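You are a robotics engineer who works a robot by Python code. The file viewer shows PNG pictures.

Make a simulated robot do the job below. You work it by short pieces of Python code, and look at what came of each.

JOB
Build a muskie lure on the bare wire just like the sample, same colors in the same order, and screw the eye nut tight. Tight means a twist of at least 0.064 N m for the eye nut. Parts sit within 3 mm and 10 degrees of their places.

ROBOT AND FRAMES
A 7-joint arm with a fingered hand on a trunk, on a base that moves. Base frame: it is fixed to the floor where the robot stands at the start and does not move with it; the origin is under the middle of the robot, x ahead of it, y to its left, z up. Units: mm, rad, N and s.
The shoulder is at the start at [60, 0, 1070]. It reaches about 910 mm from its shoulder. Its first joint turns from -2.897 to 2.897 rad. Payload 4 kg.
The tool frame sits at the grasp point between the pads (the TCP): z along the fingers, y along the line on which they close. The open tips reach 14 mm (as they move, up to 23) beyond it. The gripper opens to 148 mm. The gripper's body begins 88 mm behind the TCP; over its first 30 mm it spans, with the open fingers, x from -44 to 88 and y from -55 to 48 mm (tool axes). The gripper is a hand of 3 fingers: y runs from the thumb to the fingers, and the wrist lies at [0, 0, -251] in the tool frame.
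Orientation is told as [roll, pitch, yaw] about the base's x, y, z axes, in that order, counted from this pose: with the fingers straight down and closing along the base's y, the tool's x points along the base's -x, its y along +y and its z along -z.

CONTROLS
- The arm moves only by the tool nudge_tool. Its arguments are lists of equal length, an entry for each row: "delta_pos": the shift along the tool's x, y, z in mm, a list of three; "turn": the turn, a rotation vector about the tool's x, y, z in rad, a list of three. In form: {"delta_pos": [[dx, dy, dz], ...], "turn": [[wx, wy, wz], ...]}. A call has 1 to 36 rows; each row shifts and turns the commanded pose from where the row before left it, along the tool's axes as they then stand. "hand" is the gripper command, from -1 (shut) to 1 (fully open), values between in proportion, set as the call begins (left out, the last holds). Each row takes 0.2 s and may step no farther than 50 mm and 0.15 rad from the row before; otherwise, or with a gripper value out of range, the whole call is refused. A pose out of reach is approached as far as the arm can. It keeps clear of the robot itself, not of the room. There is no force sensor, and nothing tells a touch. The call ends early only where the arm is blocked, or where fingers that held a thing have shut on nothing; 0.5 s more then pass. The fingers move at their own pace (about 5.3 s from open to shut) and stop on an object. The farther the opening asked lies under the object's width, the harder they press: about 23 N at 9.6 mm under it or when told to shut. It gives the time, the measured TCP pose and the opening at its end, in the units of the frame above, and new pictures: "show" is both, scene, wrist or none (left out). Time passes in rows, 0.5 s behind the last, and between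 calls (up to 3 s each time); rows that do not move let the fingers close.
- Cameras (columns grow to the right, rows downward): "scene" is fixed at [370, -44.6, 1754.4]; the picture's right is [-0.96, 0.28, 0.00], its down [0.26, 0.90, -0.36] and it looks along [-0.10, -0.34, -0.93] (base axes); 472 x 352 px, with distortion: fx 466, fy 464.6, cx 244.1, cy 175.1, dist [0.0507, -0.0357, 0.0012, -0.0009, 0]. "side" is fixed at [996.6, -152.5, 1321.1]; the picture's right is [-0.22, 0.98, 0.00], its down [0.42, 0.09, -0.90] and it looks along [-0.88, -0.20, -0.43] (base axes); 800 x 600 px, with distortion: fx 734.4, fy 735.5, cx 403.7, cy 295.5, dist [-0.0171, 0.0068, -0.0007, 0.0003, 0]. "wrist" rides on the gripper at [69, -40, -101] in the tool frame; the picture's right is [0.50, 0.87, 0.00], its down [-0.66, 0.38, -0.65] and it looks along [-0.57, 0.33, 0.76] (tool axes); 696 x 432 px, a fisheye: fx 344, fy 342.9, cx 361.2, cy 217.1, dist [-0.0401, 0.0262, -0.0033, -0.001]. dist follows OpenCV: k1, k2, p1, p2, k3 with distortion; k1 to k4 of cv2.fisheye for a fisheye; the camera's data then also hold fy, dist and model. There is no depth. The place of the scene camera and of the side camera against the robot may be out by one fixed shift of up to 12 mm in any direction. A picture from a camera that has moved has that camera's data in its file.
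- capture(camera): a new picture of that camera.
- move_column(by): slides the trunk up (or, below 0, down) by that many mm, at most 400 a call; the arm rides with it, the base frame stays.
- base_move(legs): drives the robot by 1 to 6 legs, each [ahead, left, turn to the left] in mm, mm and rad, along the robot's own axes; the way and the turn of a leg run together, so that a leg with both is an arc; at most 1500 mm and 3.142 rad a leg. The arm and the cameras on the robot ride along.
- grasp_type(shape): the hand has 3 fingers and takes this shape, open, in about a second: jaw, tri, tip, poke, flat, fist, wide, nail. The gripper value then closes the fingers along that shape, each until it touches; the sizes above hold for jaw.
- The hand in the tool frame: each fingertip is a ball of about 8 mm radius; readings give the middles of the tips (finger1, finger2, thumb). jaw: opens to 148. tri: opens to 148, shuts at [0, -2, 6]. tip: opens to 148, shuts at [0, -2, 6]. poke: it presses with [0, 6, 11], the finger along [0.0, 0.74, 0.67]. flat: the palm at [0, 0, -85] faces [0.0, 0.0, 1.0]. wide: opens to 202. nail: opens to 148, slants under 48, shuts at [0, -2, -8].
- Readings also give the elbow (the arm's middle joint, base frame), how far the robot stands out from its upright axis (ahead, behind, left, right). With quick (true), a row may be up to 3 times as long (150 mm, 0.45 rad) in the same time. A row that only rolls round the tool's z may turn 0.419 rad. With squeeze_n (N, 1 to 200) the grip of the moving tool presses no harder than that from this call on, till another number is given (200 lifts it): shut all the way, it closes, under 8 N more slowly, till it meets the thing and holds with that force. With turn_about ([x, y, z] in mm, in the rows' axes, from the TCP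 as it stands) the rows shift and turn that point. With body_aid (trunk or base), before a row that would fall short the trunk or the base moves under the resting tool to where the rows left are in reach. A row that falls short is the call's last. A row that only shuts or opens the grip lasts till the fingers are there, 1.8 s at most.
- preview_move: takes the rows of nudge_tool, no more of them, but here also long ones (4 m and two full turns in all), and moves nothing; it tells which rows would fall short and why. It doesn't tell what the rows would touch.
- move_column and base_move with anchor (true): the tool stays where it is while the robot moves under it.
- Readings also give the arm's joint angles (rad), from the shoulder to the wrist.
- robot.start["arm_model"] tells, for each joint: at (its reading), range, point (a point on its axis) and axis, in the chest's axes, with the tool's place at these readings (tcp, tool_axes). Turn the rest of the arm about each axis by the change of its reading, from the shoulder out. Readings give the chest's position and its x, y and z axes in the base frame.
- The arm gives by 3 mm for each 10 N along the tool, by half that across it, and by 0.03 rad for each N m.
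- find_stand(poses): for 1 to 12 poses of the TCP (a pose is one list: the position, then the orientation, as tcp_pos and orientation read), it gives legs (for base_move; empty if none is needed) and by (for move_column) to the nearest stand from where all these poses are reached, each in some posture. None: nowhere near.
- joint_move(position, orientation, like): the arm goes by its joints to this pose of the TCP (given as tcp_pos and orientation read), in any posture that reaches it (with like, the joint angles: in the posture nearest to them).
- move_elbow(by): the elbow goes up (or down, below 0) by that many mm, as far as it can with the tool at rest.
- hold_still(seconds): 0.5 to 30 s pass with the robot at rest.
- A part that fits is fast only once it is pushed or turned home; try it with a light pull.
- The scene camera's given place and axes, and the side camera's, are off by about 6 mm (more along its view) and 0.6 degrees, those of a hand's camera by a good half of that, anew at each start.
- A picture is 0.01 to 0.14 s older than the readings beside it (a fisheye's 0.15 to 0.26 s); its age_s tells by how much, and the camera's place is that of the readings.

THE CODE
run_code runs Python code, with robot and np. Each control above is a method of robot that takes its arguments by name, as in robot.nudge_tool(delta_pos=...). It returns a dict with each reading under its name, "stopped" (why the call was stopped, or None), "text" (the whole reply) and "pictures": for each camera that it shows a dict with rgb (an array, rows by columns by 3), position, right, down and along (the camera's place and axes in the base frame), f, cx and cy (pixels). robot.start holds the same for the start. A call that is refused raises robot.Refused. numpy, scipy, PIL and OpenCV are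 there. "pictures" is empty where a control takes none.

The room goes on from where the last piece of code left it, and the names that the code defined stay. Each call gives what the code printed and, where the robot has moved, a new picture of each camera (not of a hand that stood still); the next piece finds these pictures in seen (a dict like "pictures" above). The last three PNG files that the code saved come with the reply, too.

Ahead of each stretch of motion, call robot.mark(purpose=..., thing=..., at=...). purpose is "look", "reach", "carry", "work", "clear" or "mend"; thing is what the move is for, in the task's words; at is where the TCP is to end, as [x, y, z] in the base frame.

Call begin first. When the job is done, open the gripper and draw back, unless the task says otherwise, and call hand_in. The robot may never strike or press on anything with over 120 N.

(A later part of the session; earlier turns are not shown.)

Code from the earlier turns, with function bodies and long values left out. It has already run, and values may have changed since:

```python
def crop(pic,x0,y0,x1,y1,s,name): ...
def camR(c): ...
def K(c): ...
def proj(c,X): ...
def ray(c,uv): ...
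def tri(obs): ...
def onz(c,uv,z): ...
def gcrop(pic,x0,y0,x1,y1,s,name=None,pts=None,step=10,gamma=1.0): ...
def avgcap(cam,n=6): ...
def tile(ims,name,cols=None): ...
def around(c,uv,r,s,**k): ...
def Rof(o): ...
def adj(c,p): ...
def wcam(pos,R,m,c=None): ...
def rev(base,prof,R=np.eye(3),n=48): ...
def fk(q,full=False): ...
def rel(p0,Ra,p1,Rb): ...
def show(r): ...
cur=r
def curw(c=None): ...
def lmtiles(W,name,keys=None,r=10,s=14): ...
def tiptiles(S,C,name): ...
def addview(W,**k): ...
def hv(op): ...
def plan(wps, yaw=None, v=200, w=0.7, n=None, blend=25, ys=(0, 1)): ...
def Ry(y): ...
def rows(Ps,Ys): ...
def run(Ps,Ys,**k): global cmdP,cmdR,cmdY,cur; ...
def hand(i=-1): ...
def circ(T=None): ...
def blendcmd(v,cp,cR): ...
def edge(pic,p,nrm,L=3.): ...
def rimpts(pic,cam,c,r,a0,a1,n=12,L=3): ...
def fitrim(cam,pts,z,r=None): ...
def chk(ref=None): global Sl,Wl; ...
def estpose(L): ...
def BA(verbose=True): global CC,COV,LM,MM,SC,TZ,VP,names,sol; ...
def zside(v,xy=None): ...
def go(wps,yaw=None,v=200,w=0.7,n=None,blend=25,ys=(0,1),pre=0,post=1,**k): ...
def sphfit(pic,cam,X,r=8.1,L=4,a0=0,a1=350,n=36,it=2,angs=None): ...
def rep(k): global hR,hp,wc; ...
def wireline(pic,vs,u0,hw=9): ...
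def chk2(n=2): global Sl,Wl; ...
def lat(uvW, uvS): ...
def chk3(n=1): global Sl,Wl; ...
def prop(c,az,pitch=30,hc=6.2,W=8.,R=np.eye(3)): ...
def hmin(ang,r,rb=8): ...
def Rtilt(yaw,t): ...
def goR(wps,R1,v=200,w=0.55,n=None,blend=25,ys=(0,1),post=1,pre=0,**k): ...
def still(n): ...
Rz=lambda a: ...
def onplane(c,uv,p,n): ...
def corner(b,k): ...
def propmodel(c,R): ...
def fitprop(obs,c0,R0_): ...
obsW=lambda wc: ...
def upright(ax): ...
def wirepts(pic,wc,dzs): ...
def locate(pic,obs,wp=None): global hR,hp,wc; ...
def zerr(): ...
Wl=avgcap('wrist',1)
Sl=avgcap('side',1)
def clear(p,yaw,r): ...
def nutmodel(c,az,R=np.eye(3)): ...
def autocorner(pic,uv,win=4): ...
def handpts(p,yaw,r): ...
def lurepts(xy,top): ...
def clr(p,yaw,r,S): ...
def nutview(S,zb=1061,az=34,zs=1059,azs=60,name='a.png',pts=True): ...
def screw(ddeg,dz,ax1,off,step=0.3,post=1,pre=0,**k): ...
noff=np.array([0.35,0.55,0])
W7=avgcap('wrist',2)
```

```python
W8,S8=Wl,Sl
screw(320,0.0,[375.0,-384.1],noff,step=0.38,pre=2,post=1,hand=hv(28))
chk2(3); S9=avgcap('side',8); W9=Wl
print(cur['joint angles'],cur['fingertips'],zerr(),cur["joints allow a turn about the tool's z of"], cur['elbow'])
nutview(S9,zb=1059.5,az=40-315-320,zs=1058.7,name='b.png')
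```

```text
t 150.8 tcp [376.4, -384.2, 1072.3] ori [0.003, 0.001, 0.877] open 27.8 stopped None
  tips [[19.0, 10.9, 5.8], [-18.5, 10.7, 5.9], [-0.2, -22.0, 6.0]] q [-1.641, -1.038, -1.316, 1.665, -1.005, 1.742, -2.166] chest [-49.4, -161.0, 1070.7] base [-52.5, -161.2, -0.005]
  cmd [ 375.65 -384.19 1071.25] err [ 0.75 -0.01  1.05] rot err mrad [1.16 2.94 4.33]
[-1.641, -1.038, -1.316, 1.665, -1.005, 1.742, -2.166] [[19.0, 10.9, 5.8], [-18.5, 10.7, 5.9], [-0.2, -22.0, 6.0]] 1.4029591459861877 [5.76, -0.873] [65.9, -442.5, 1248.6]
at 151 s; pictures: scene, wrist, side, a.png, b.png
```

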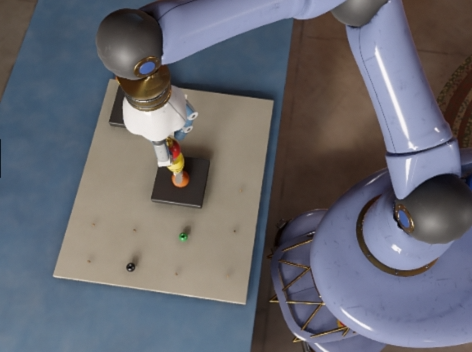

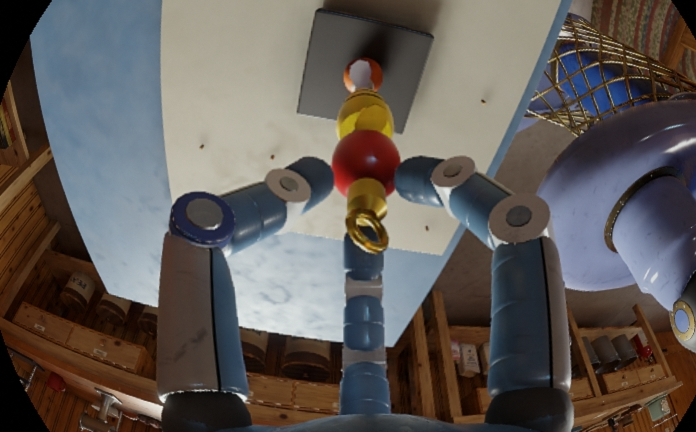

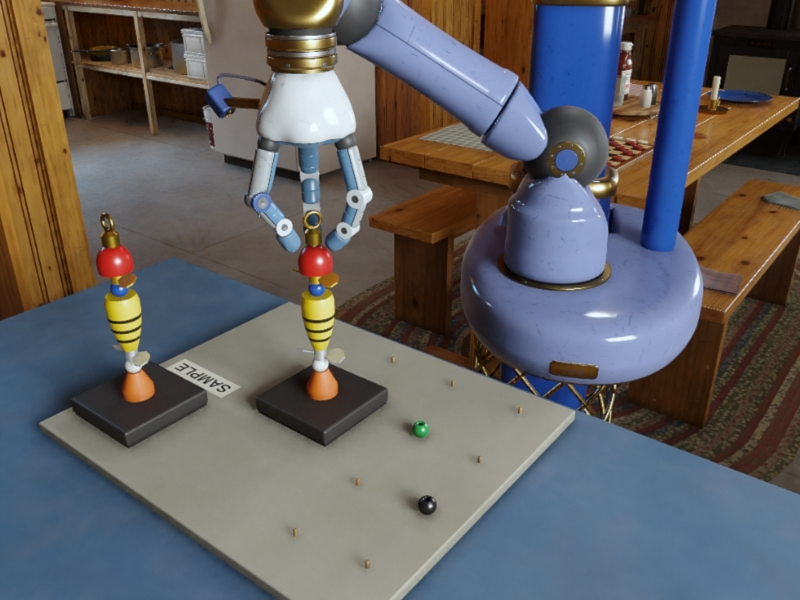

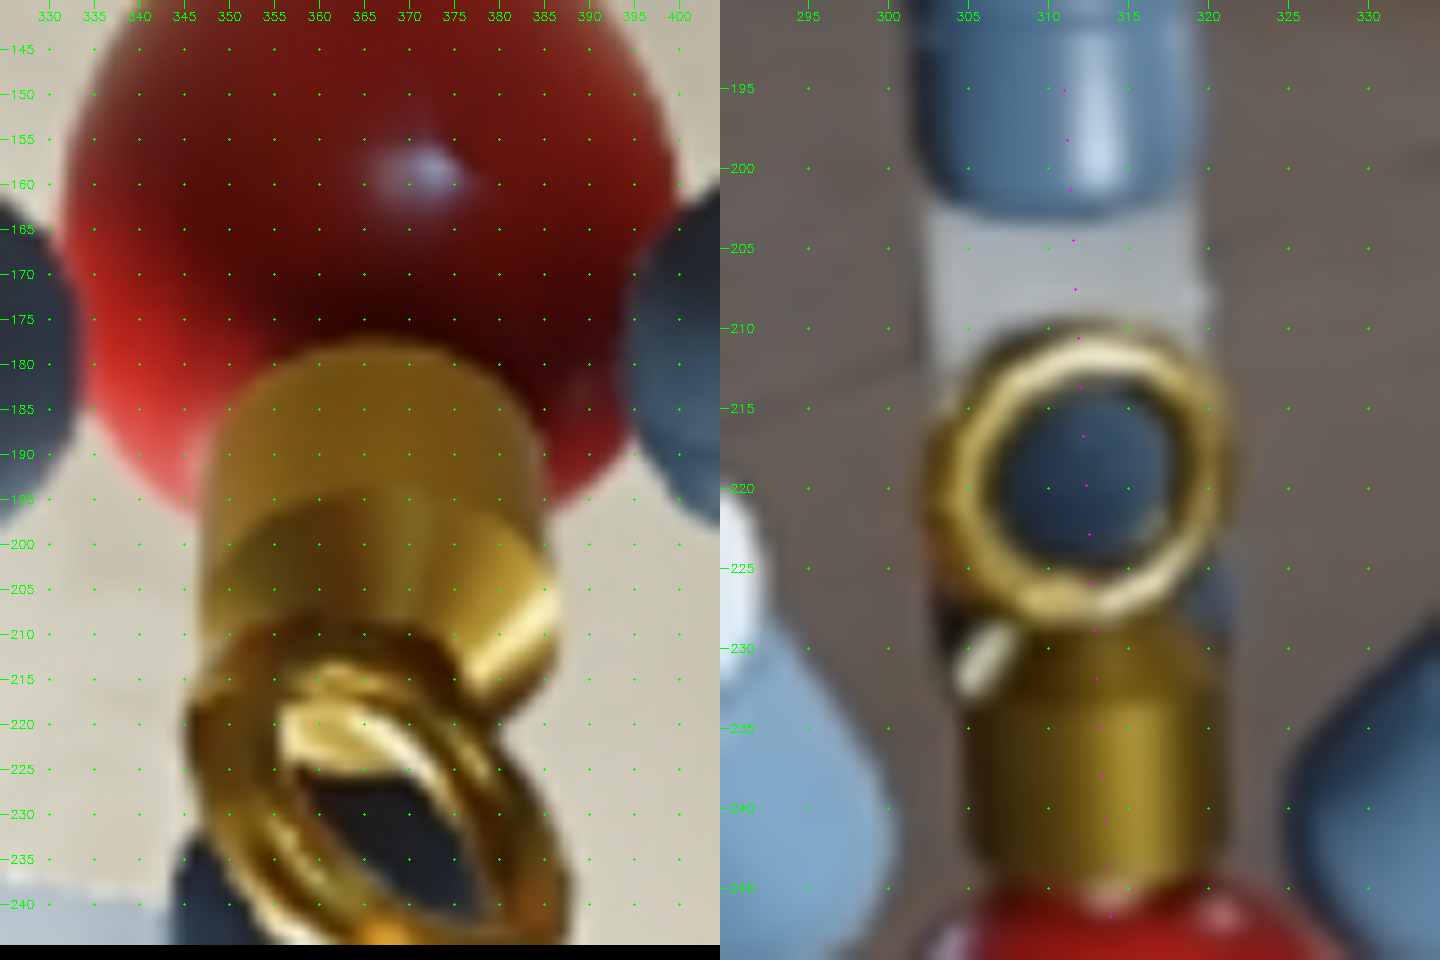

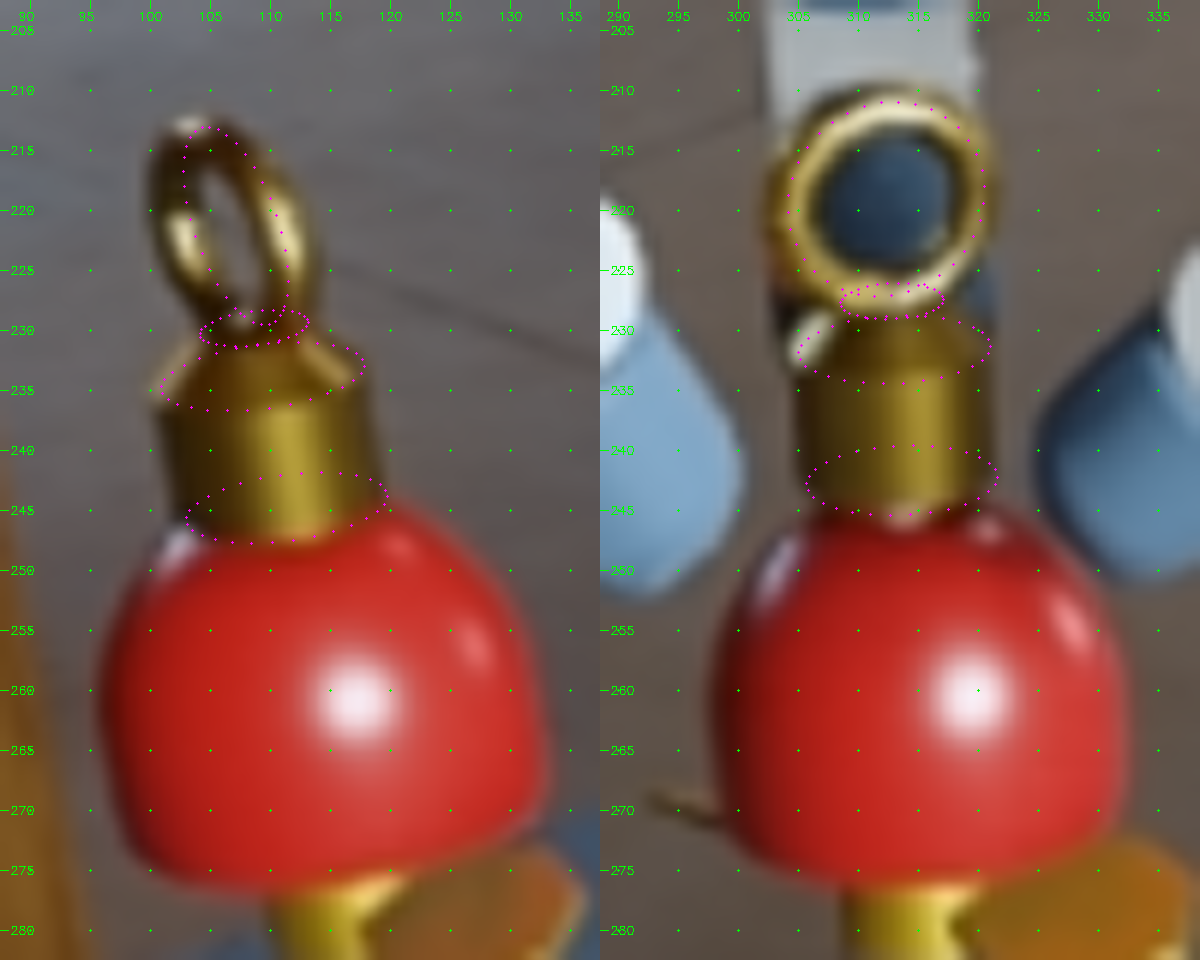

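```python
run(*still(2),hand=-1,squeeze_n=10)
W10=avgcap('wrist',2); print(circ())
def after(Wref,az,zb):
    global Wl,Sl
    Wl=avgcap('wrist',3); Sl=avgcap('side',4)
    print(cur['joint angles'],cur['fingertips'],zerr(),cur["joints allow a turn about the tool's z of"])
    tile([gcrop(Wref,325,160,405,265,8,step=5),gcrop(Wl,325,160,405,265,8,step=5)],'a.png')
    nutview(Sl,zb=zb,az=az,zs=1058.7,name='b.png')
screw(-120,-0.27,[375.0,-384.1],noff,step=0.3,post=1)
after(W10,125-120,1059.4)
```

```text
t 152.6 tcp [376.2, -384.0, 1072.3] ori [0.003, -0.001, 0.871] open 11.8 stopped None
  tips [[11.7, 7.1, 6.5], [-11.0, 6.1, 6.5], [-0.2, -12.0, 5.1]] q [-1.641, -1.038, -1.316, 1.667, -1.005, 1.742, -2.161] chest [-49.5, -160.9, 1070.7] base [-52.5, -161.2, -0.005]
  cmd [ 375.65 -384.19 1071.25] err [0.55 0.19 1.05] rot err mrad [ 2.7   1.65 -1.66]
(array([0.61, 0.75]), np.float64(12.77948344571258))
t 154.6 tcp [374.0, -384.2, 1071.7] ori [0.0, 0.006, -1.223] open 11.7 stopped None
  tips [[12.0, 5.8, 6.5], [-11.2, 5.7, 5.0], [0.2, -13.3, 4.7]] q [-1.593, -0.639, -1.672, 1.667, -0.637, 1.435, -0.349] chest [-49.5, -161.2, 1070.4] base [-52.5, -161.2, -0.005]
  cmd [ 374.6  -384.62 1070.98] err [-0.6   0.42  0.72] rot err mrad [ 5.64  2.05 -1.27]
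[-1.593, -0.639, -1.672, 1.667, -0.637, 1.435, -0.349] [[12.0, 5.8, 6.5], [-11.2, 5.7, 5.0], [0.2, -13.3, 4.7]] 1.2546496312868385 [3.665, -2.967]
at 155 s; pictures: scene, wrist, side, a.png, b.png
```

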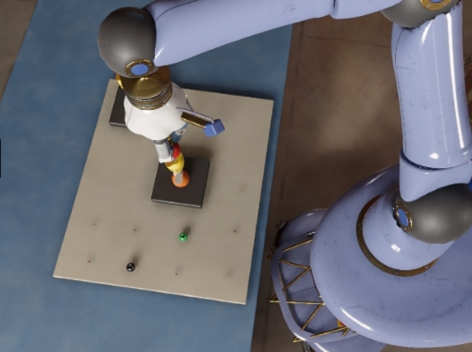

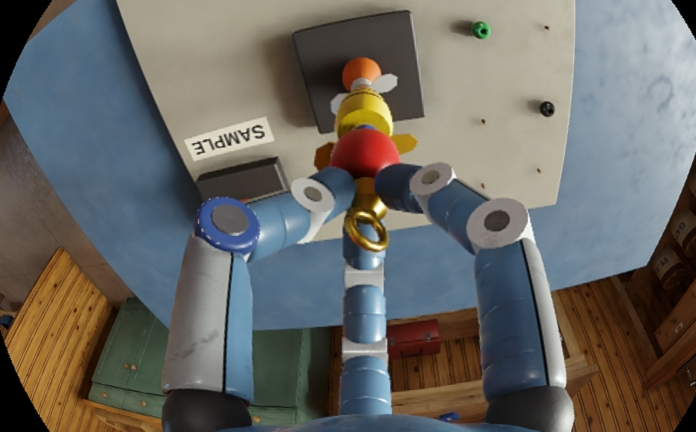

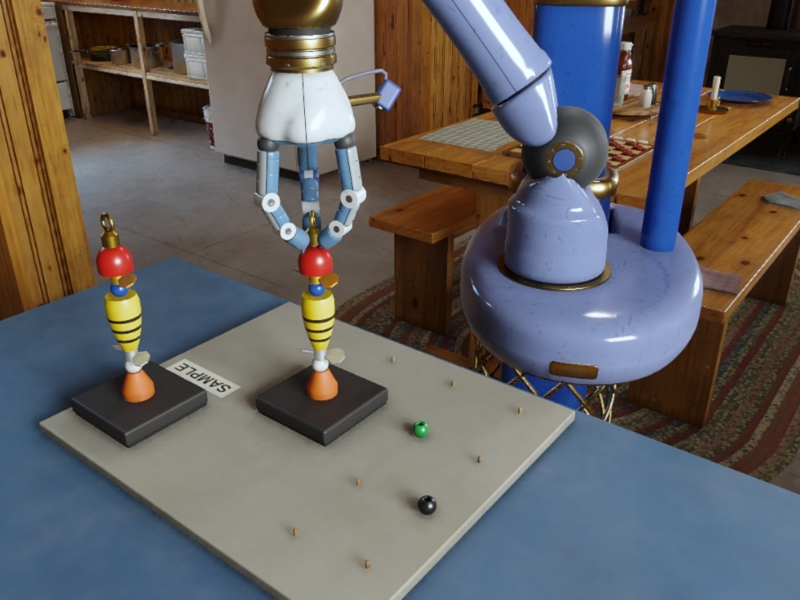

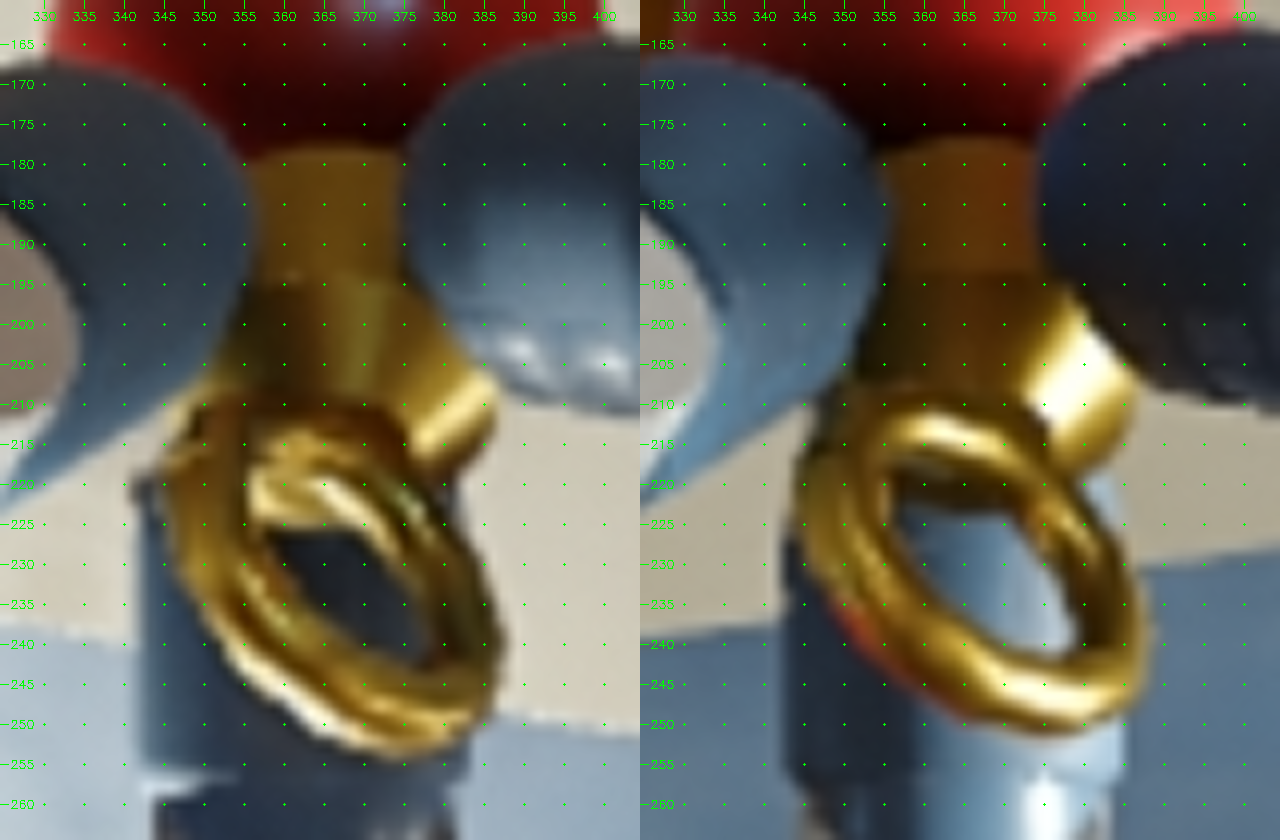

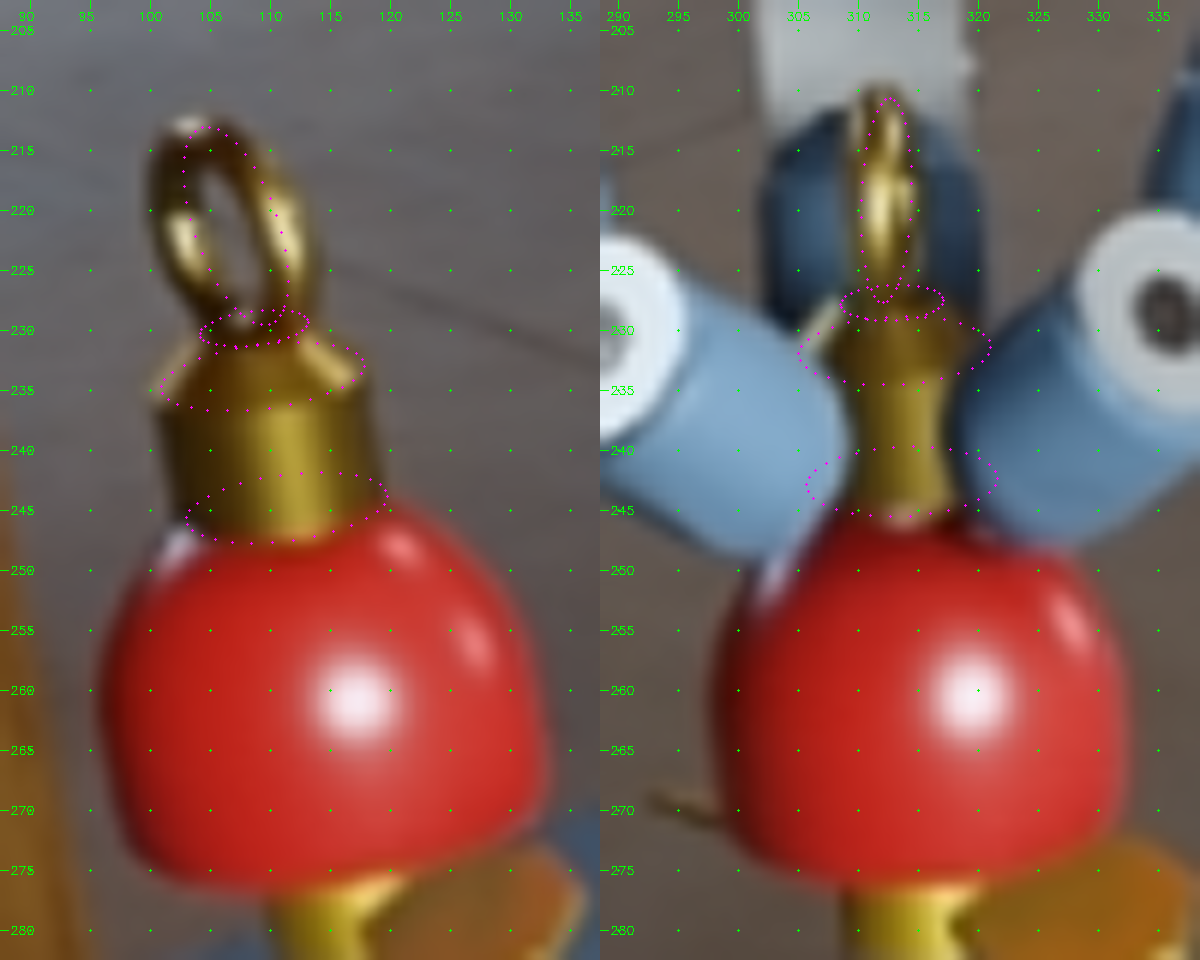

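```python
W11,S11=Wl,Sl
screw(-120,-0.2,[375.0,-384.1],noff,step=0.3,post=1)
after(W11,12-120,1059.2)
```

```text
t 157.1 tcp [375.4, -383.1, 1072.6] ori [-0.003, -0.007, 2.969] open 11.4 stopped None
  tips [[12.3, 7.2, 6.4], [-11.7, 6.5, 6.3], [-0.2, -12.2, 4.8]] q [-1.782, -0.361, -2.114, 1.67, -0.316, 1.297, 1.47] chest [-49.3, -161.0, 1070.4] base [-52.5, -161.2, -0.005]
  cmd [ 374.75 -383.5  1070.78] err [0.65 0.4  1.82] rot err mrad [4.16 6.38 1.93]
[-1.782, -0.361, -2.114, 1.67, -0.316, 1.297, 1.47] [[12.3, 7.2, 6.4], [-11.7, 6.5, 6.3], [-0.2, -12.2, 4.8]] 2.030221278936324 [1.571, -5.061]
at 157 s; pictures: scene, wrist, side, a.png, b.png
```

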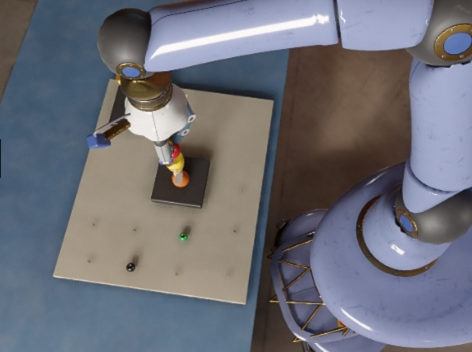

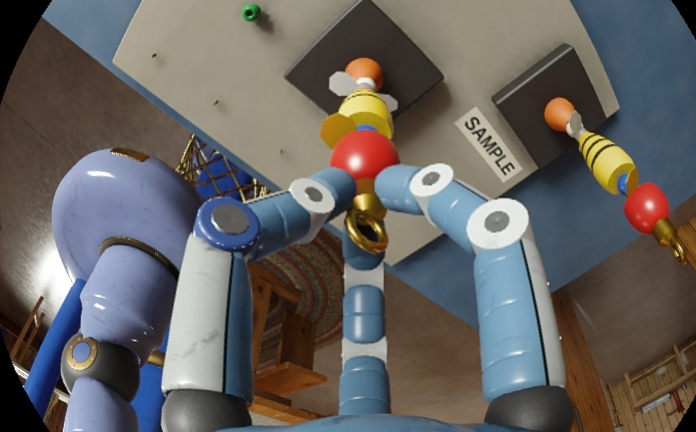

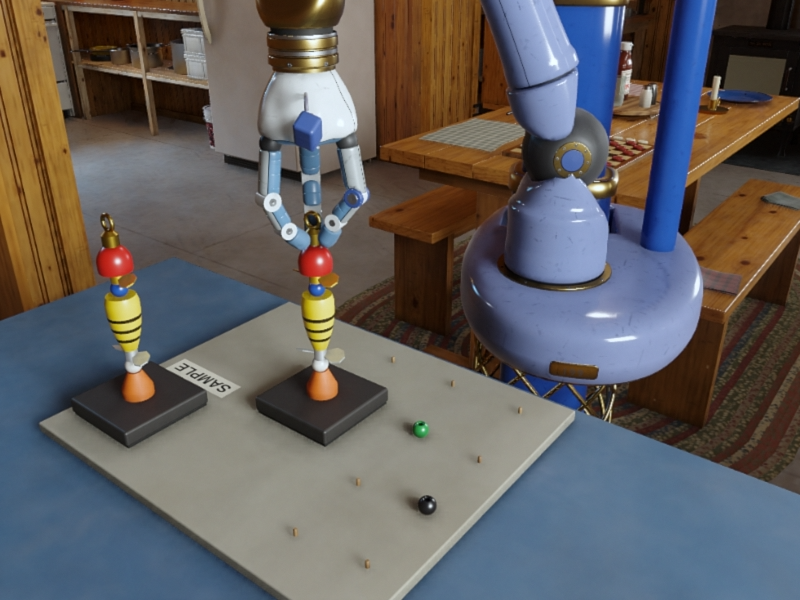

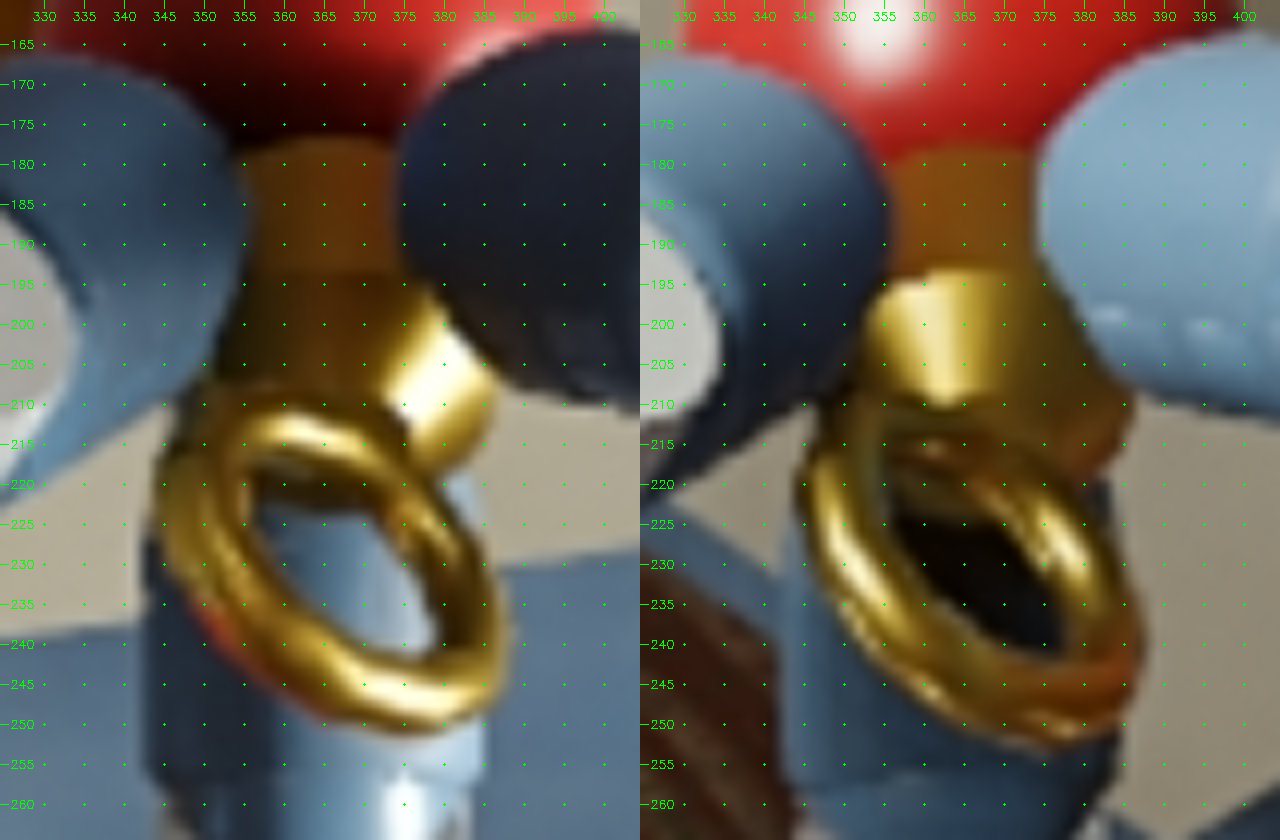

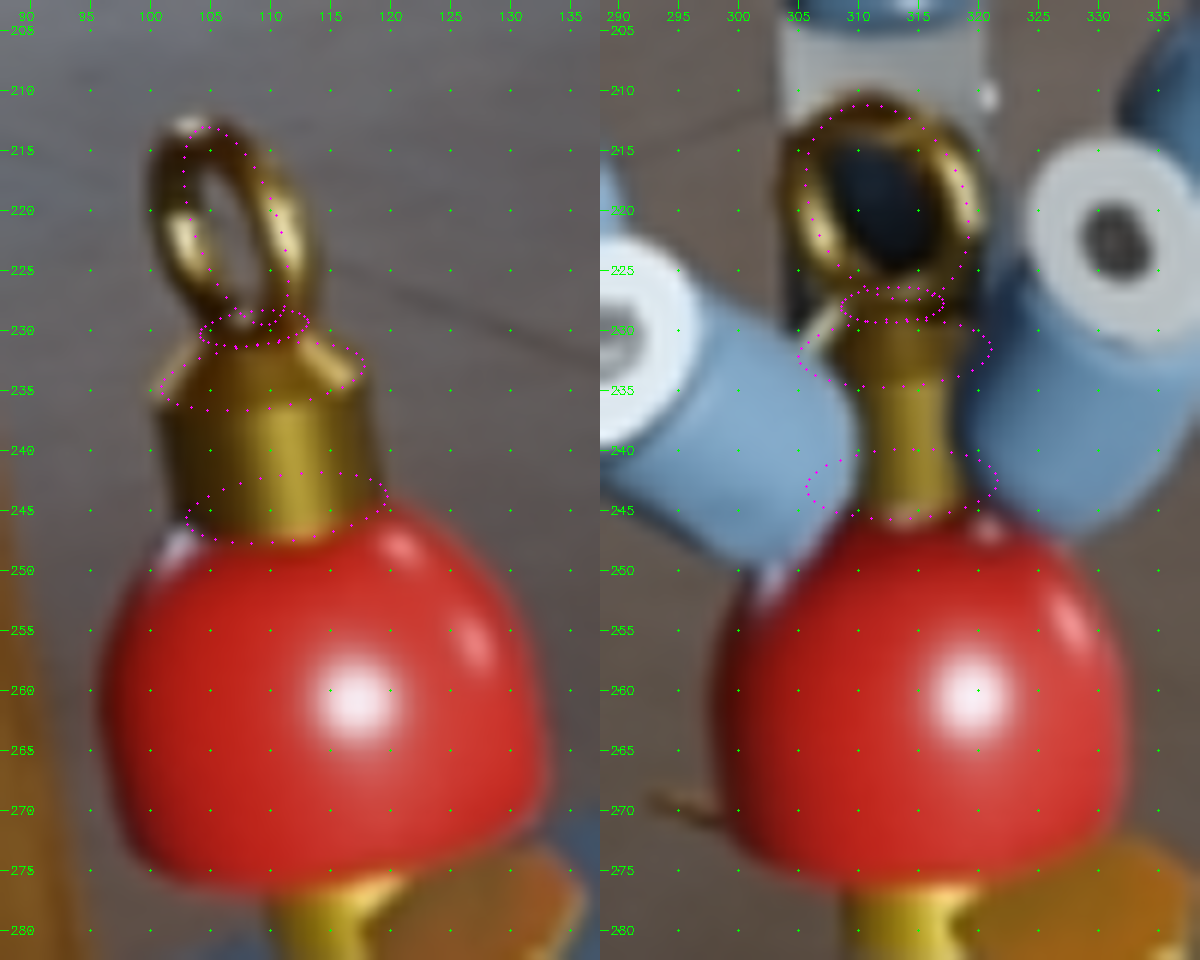

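```python
W12,S12=Wl,Sl
screw(-80,-0.15,[375.0,-384.1],noff,step=0.3,post=1)
after(W12,72-80,1059.0)
```

```text
t 158.6 tcp [376.2, -382.5, 1072.4] ori [0.002, -0.006, 1.57] open 11.1 stopped None
  tips [[12.3, 7.2, 6.4], [-11.3, 6.2, 6.7], [-0.2, -12.2, 4.8]] q [-1.887, -0.316, -2.265, 1.665, -0.246, 1.281, 2.81] chest [-49.0, -159.7, 1069.0] base [-52.5, -161.2, -0.005]
  cmd [ 375.55 -383.75 1070.63] err [0.65 1.25 1.77] rot err mrad [ 6.    2.   -0.79]
[-1.887, -0.316, -2.265, 1.665, -0.246, 1.281, 2.81] [[12.3, 7.2, 6.4], [-11.3, 6.2, 6.7], [-0.2, -12.2, 4.8]] 1.7645691758709745 [0.175, -6.283]
at 159 s; pictures: scene, wrist, side, a.png, b.png
```

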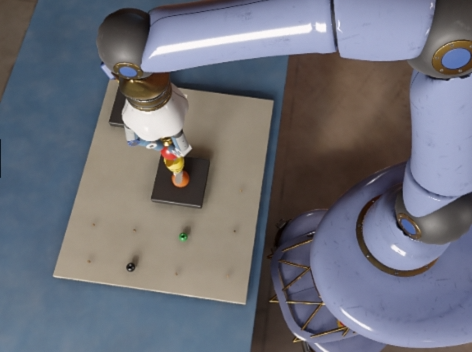

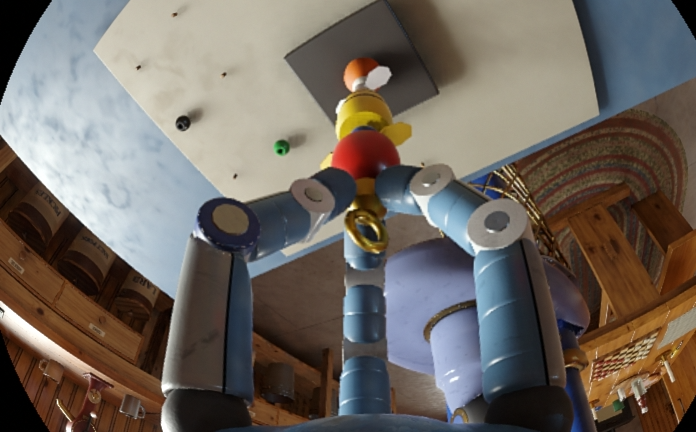

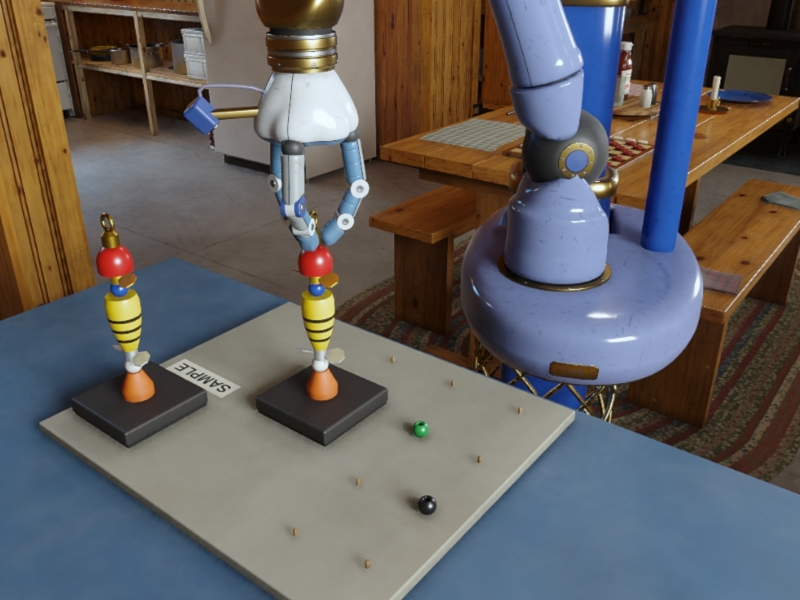

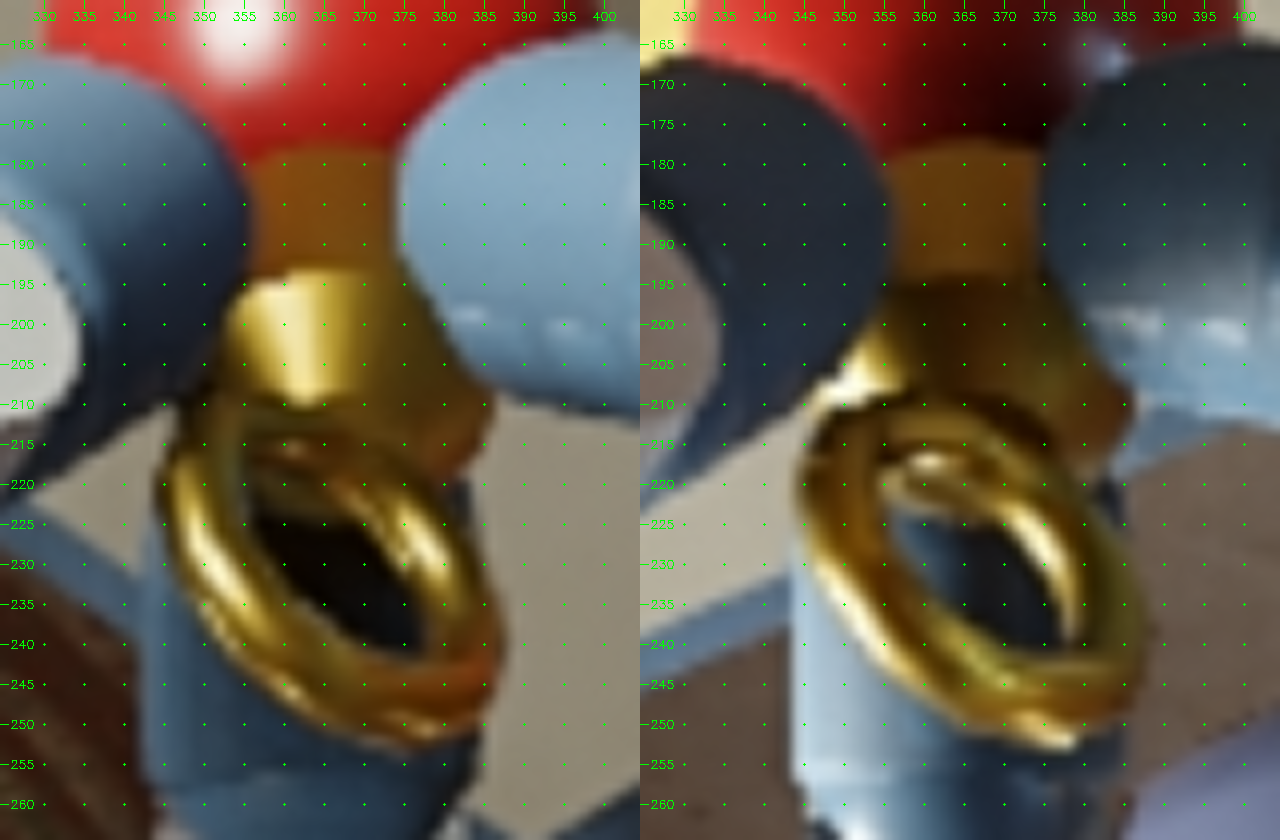

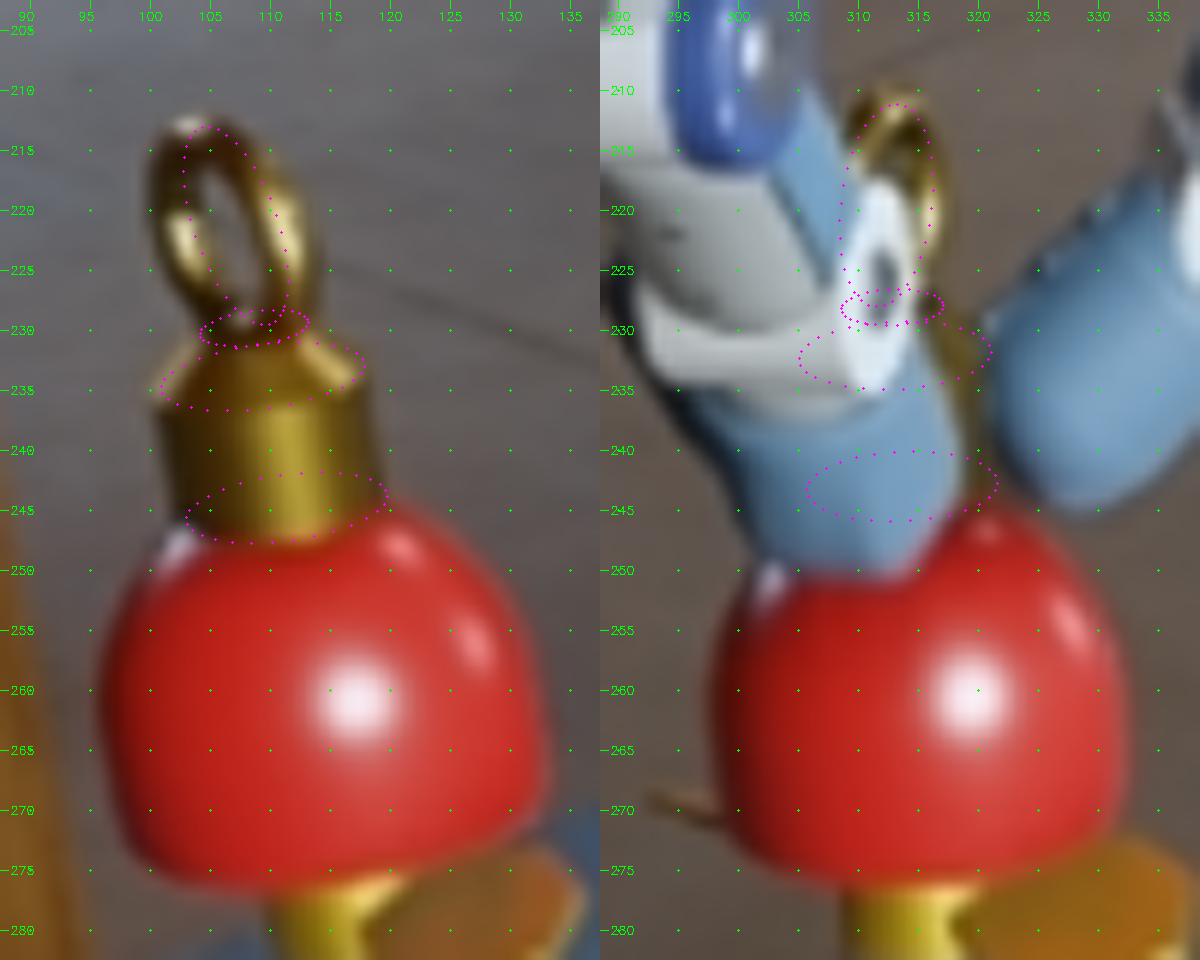

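```python
W13,S13=Wl,Sl
screw(320,0.0,[375.0,-384.1],noff,step=0.38,pre=2,post=1,hand=hv(28))
S14=avgcap('side',8); W14=avgcap('wrist',2)
run(*still(2),hand=-1,squeeze_n=10)
W15=avgcap('wrist',2); print(circ())
screw(-120,-0.2,[375.0,-384.1],noff,step=0.3,post=1)
after(W15,-8-120,1058.7)
nutview(S14,zb=1059,az=-8,zs=1058.7,name='c.png')
```

```text
t 163.6 tcp [377.3, -383.0, 1073.8] ori [0.003, -0.003, 0.872] open 26.3 stopped None
  tips [[18.8, 11.1, 5.8], [-19.2, 10.1, 5.6], [0.3, -22.3, 6.2]] q [-1.644, -1.054, -1.297, 1.665, -1.018, 1.759, -2.15] chest [-49.2, -159.9, 1069.1] base [-52.5, -161.2, -0.005]
  cmd [ 375.65 -384.19 1070.63] err [1.65 1.19 3.17] rot err mrad [ 4.23  0.37 -0.66]
t 165.0 tcp [377.2, -383.1, 1073.3] ori [0.002, -0.001, 0.868] open 11.8 stopped None
  tips [[12.2, 6.9, 6.1], [-12.2, 6.4, 5.9], [0.2, -13.7, 5.7]] q [-1.644, -1.054, -1.299, 1.665, -1.019, 1.759, -2.147] chest [-49.1, -159.9, 1069.1] base [-52.5, -161.2, -0.005]
  cmd [ 375.65 -384.19 1070.63] err [1.55 1.09 2.67] rot err mrad [ 2.05  0.88 -4.66]
(array([0.13, 0.13]), np.float64(13.834027292250791))
t 167.3 tcp [375.3, -384.7, 1073.3] ori [-0.004, 0.005, -1.224] open 10.8 stopped None
  tips [[12.1, 5.9, 6.3], [-11.1, 6.9, 5.2], [-0.1, -13.4, 6.0]] q [-1.592, -0.66, -1.649, 1.663, -0.66, 1.454, -0.333] chest [-49.1, -159.8, 1069.4] base [-52.5, -161.2, -0.005]
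  cmd [ 374.6  -384.62 1070.43] err [ 0.7  -0.08  2.87] rot err mrad [ 3.34  5.47 -2.26]
[-1.592, -0.66, -1.649, 1.663, -0.66, 1.454, -0.333] [[12.1, 5.9, 6.3], [-11.1, 6.9, 5.2], [-0.1, -13.4, 6.0]] 2.6836393726971437 [3.665, -2.967]
at 167 s; pictures: scene, wrist, side, a.png, b.png, c.png
```

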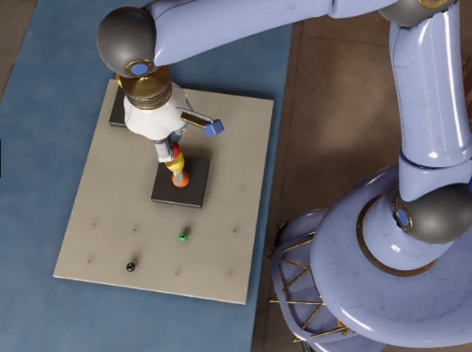

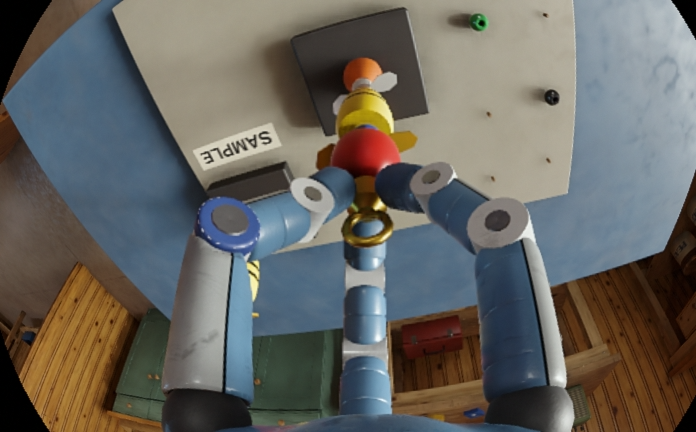

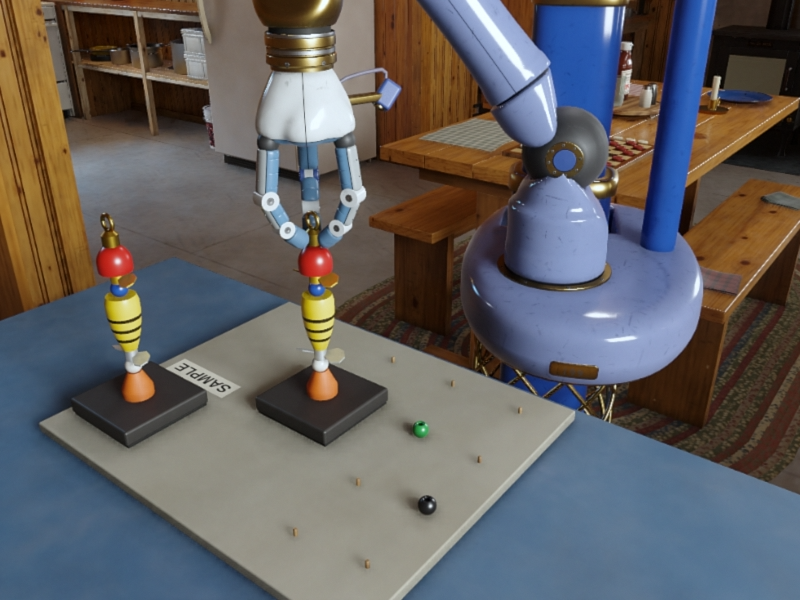

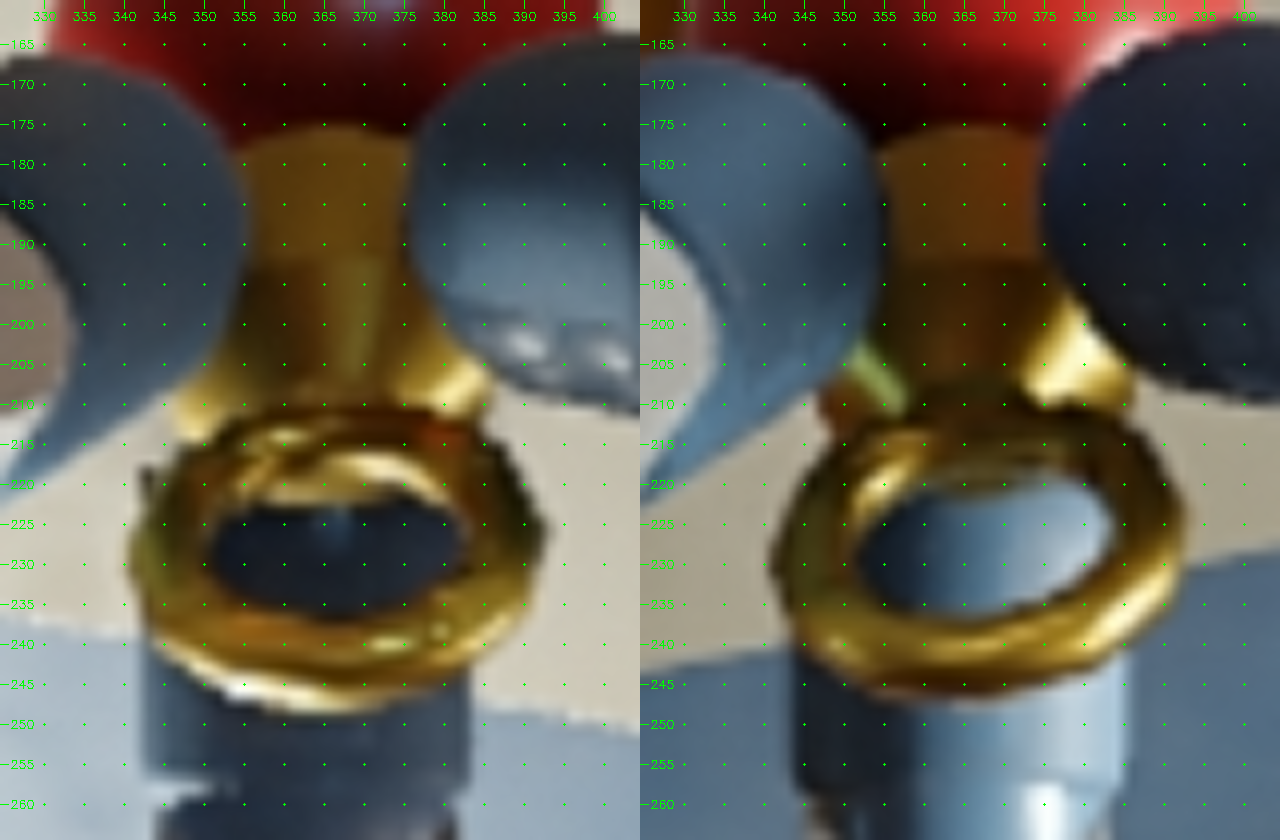

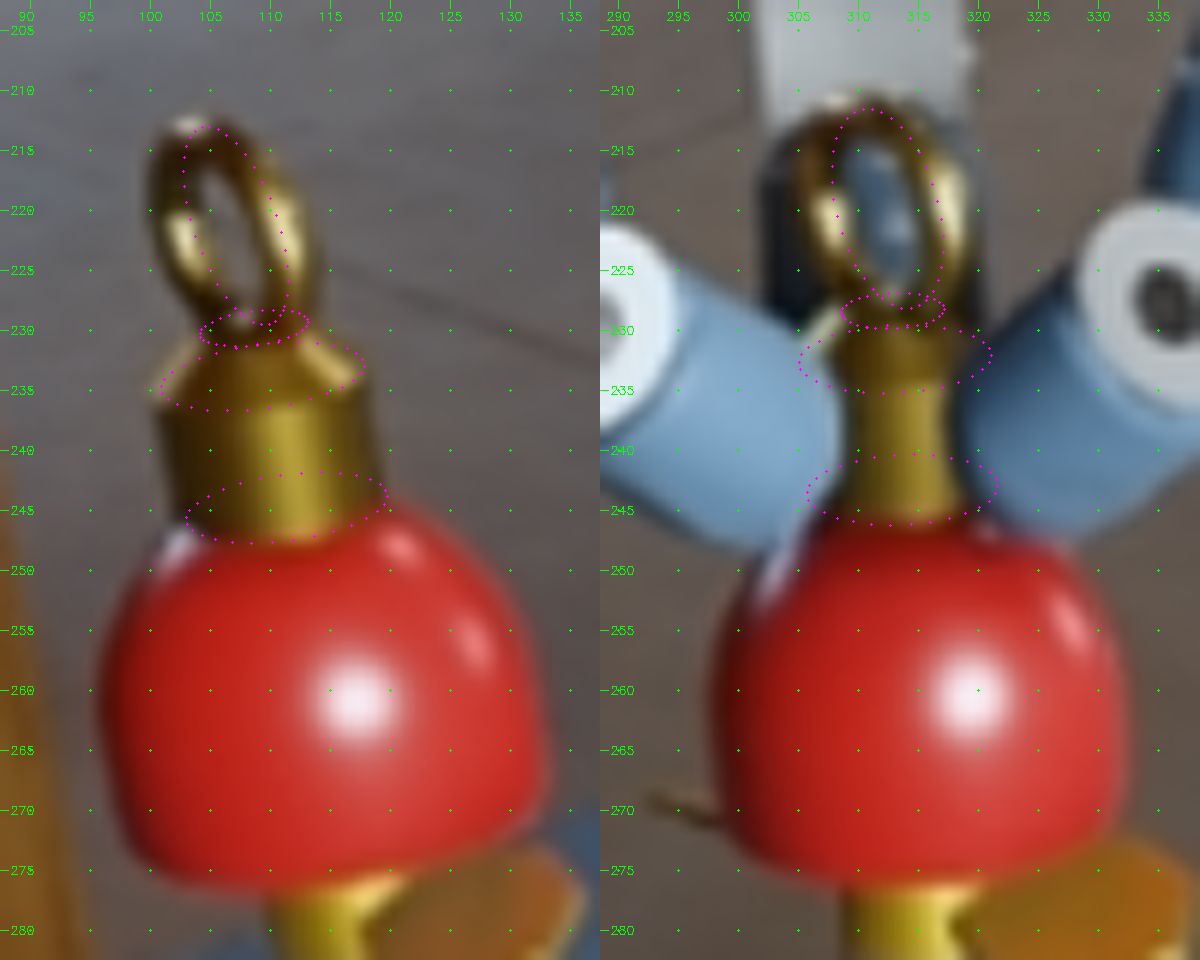

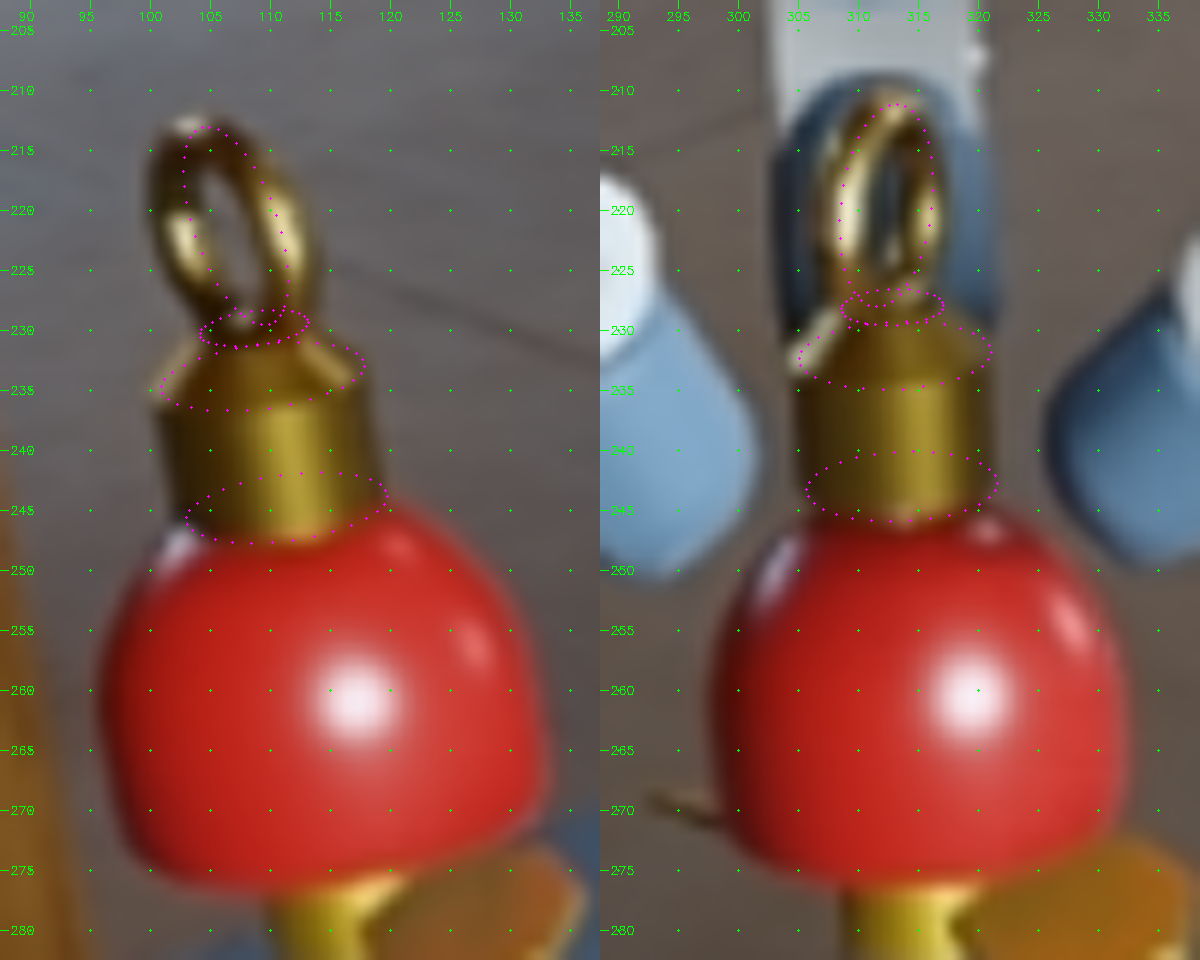

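```python
W16,S16=Wl,Sl
screw(-70,-0.4,[374.8,-384.2],noff,step=0.22,post=1)
after(W16,58-70,1058.5)
```

```text
t 169.3 tcp [373.6, -384.0, 1072.7] ori [-0.005, -0.001, -2.448] open 11.2 stopped None
  tips [[11.8, 7.1, 5.5], [-10.6, 6.2, 4.6], [-0.1, -13.4, 6.0]] q [-1.67, -0.452, -1.916, 1.669, -0.435, 1.337, 0.703] chest [-49.1, -159.8, 1069.4] base [-52.5, -161.2, -0.005]
  cmd [ 374.18 -384.   1070.03] err [-0.58  0.    2.67] rot err mrad [ 3.2   3.97 -4.54]
[-1.67, -0.452, -1.916, 1.669, -0.435, 1.337, 0.703] [[11.8, 7.1, 5.5], [-10.6, 6.2, 4.6], [-0.1, -13.4, 6.0]] 2.6340216073949705 [2.443, -4.189]
at 169 s; pictures: scene, wrist, side, a.png, b.png
```

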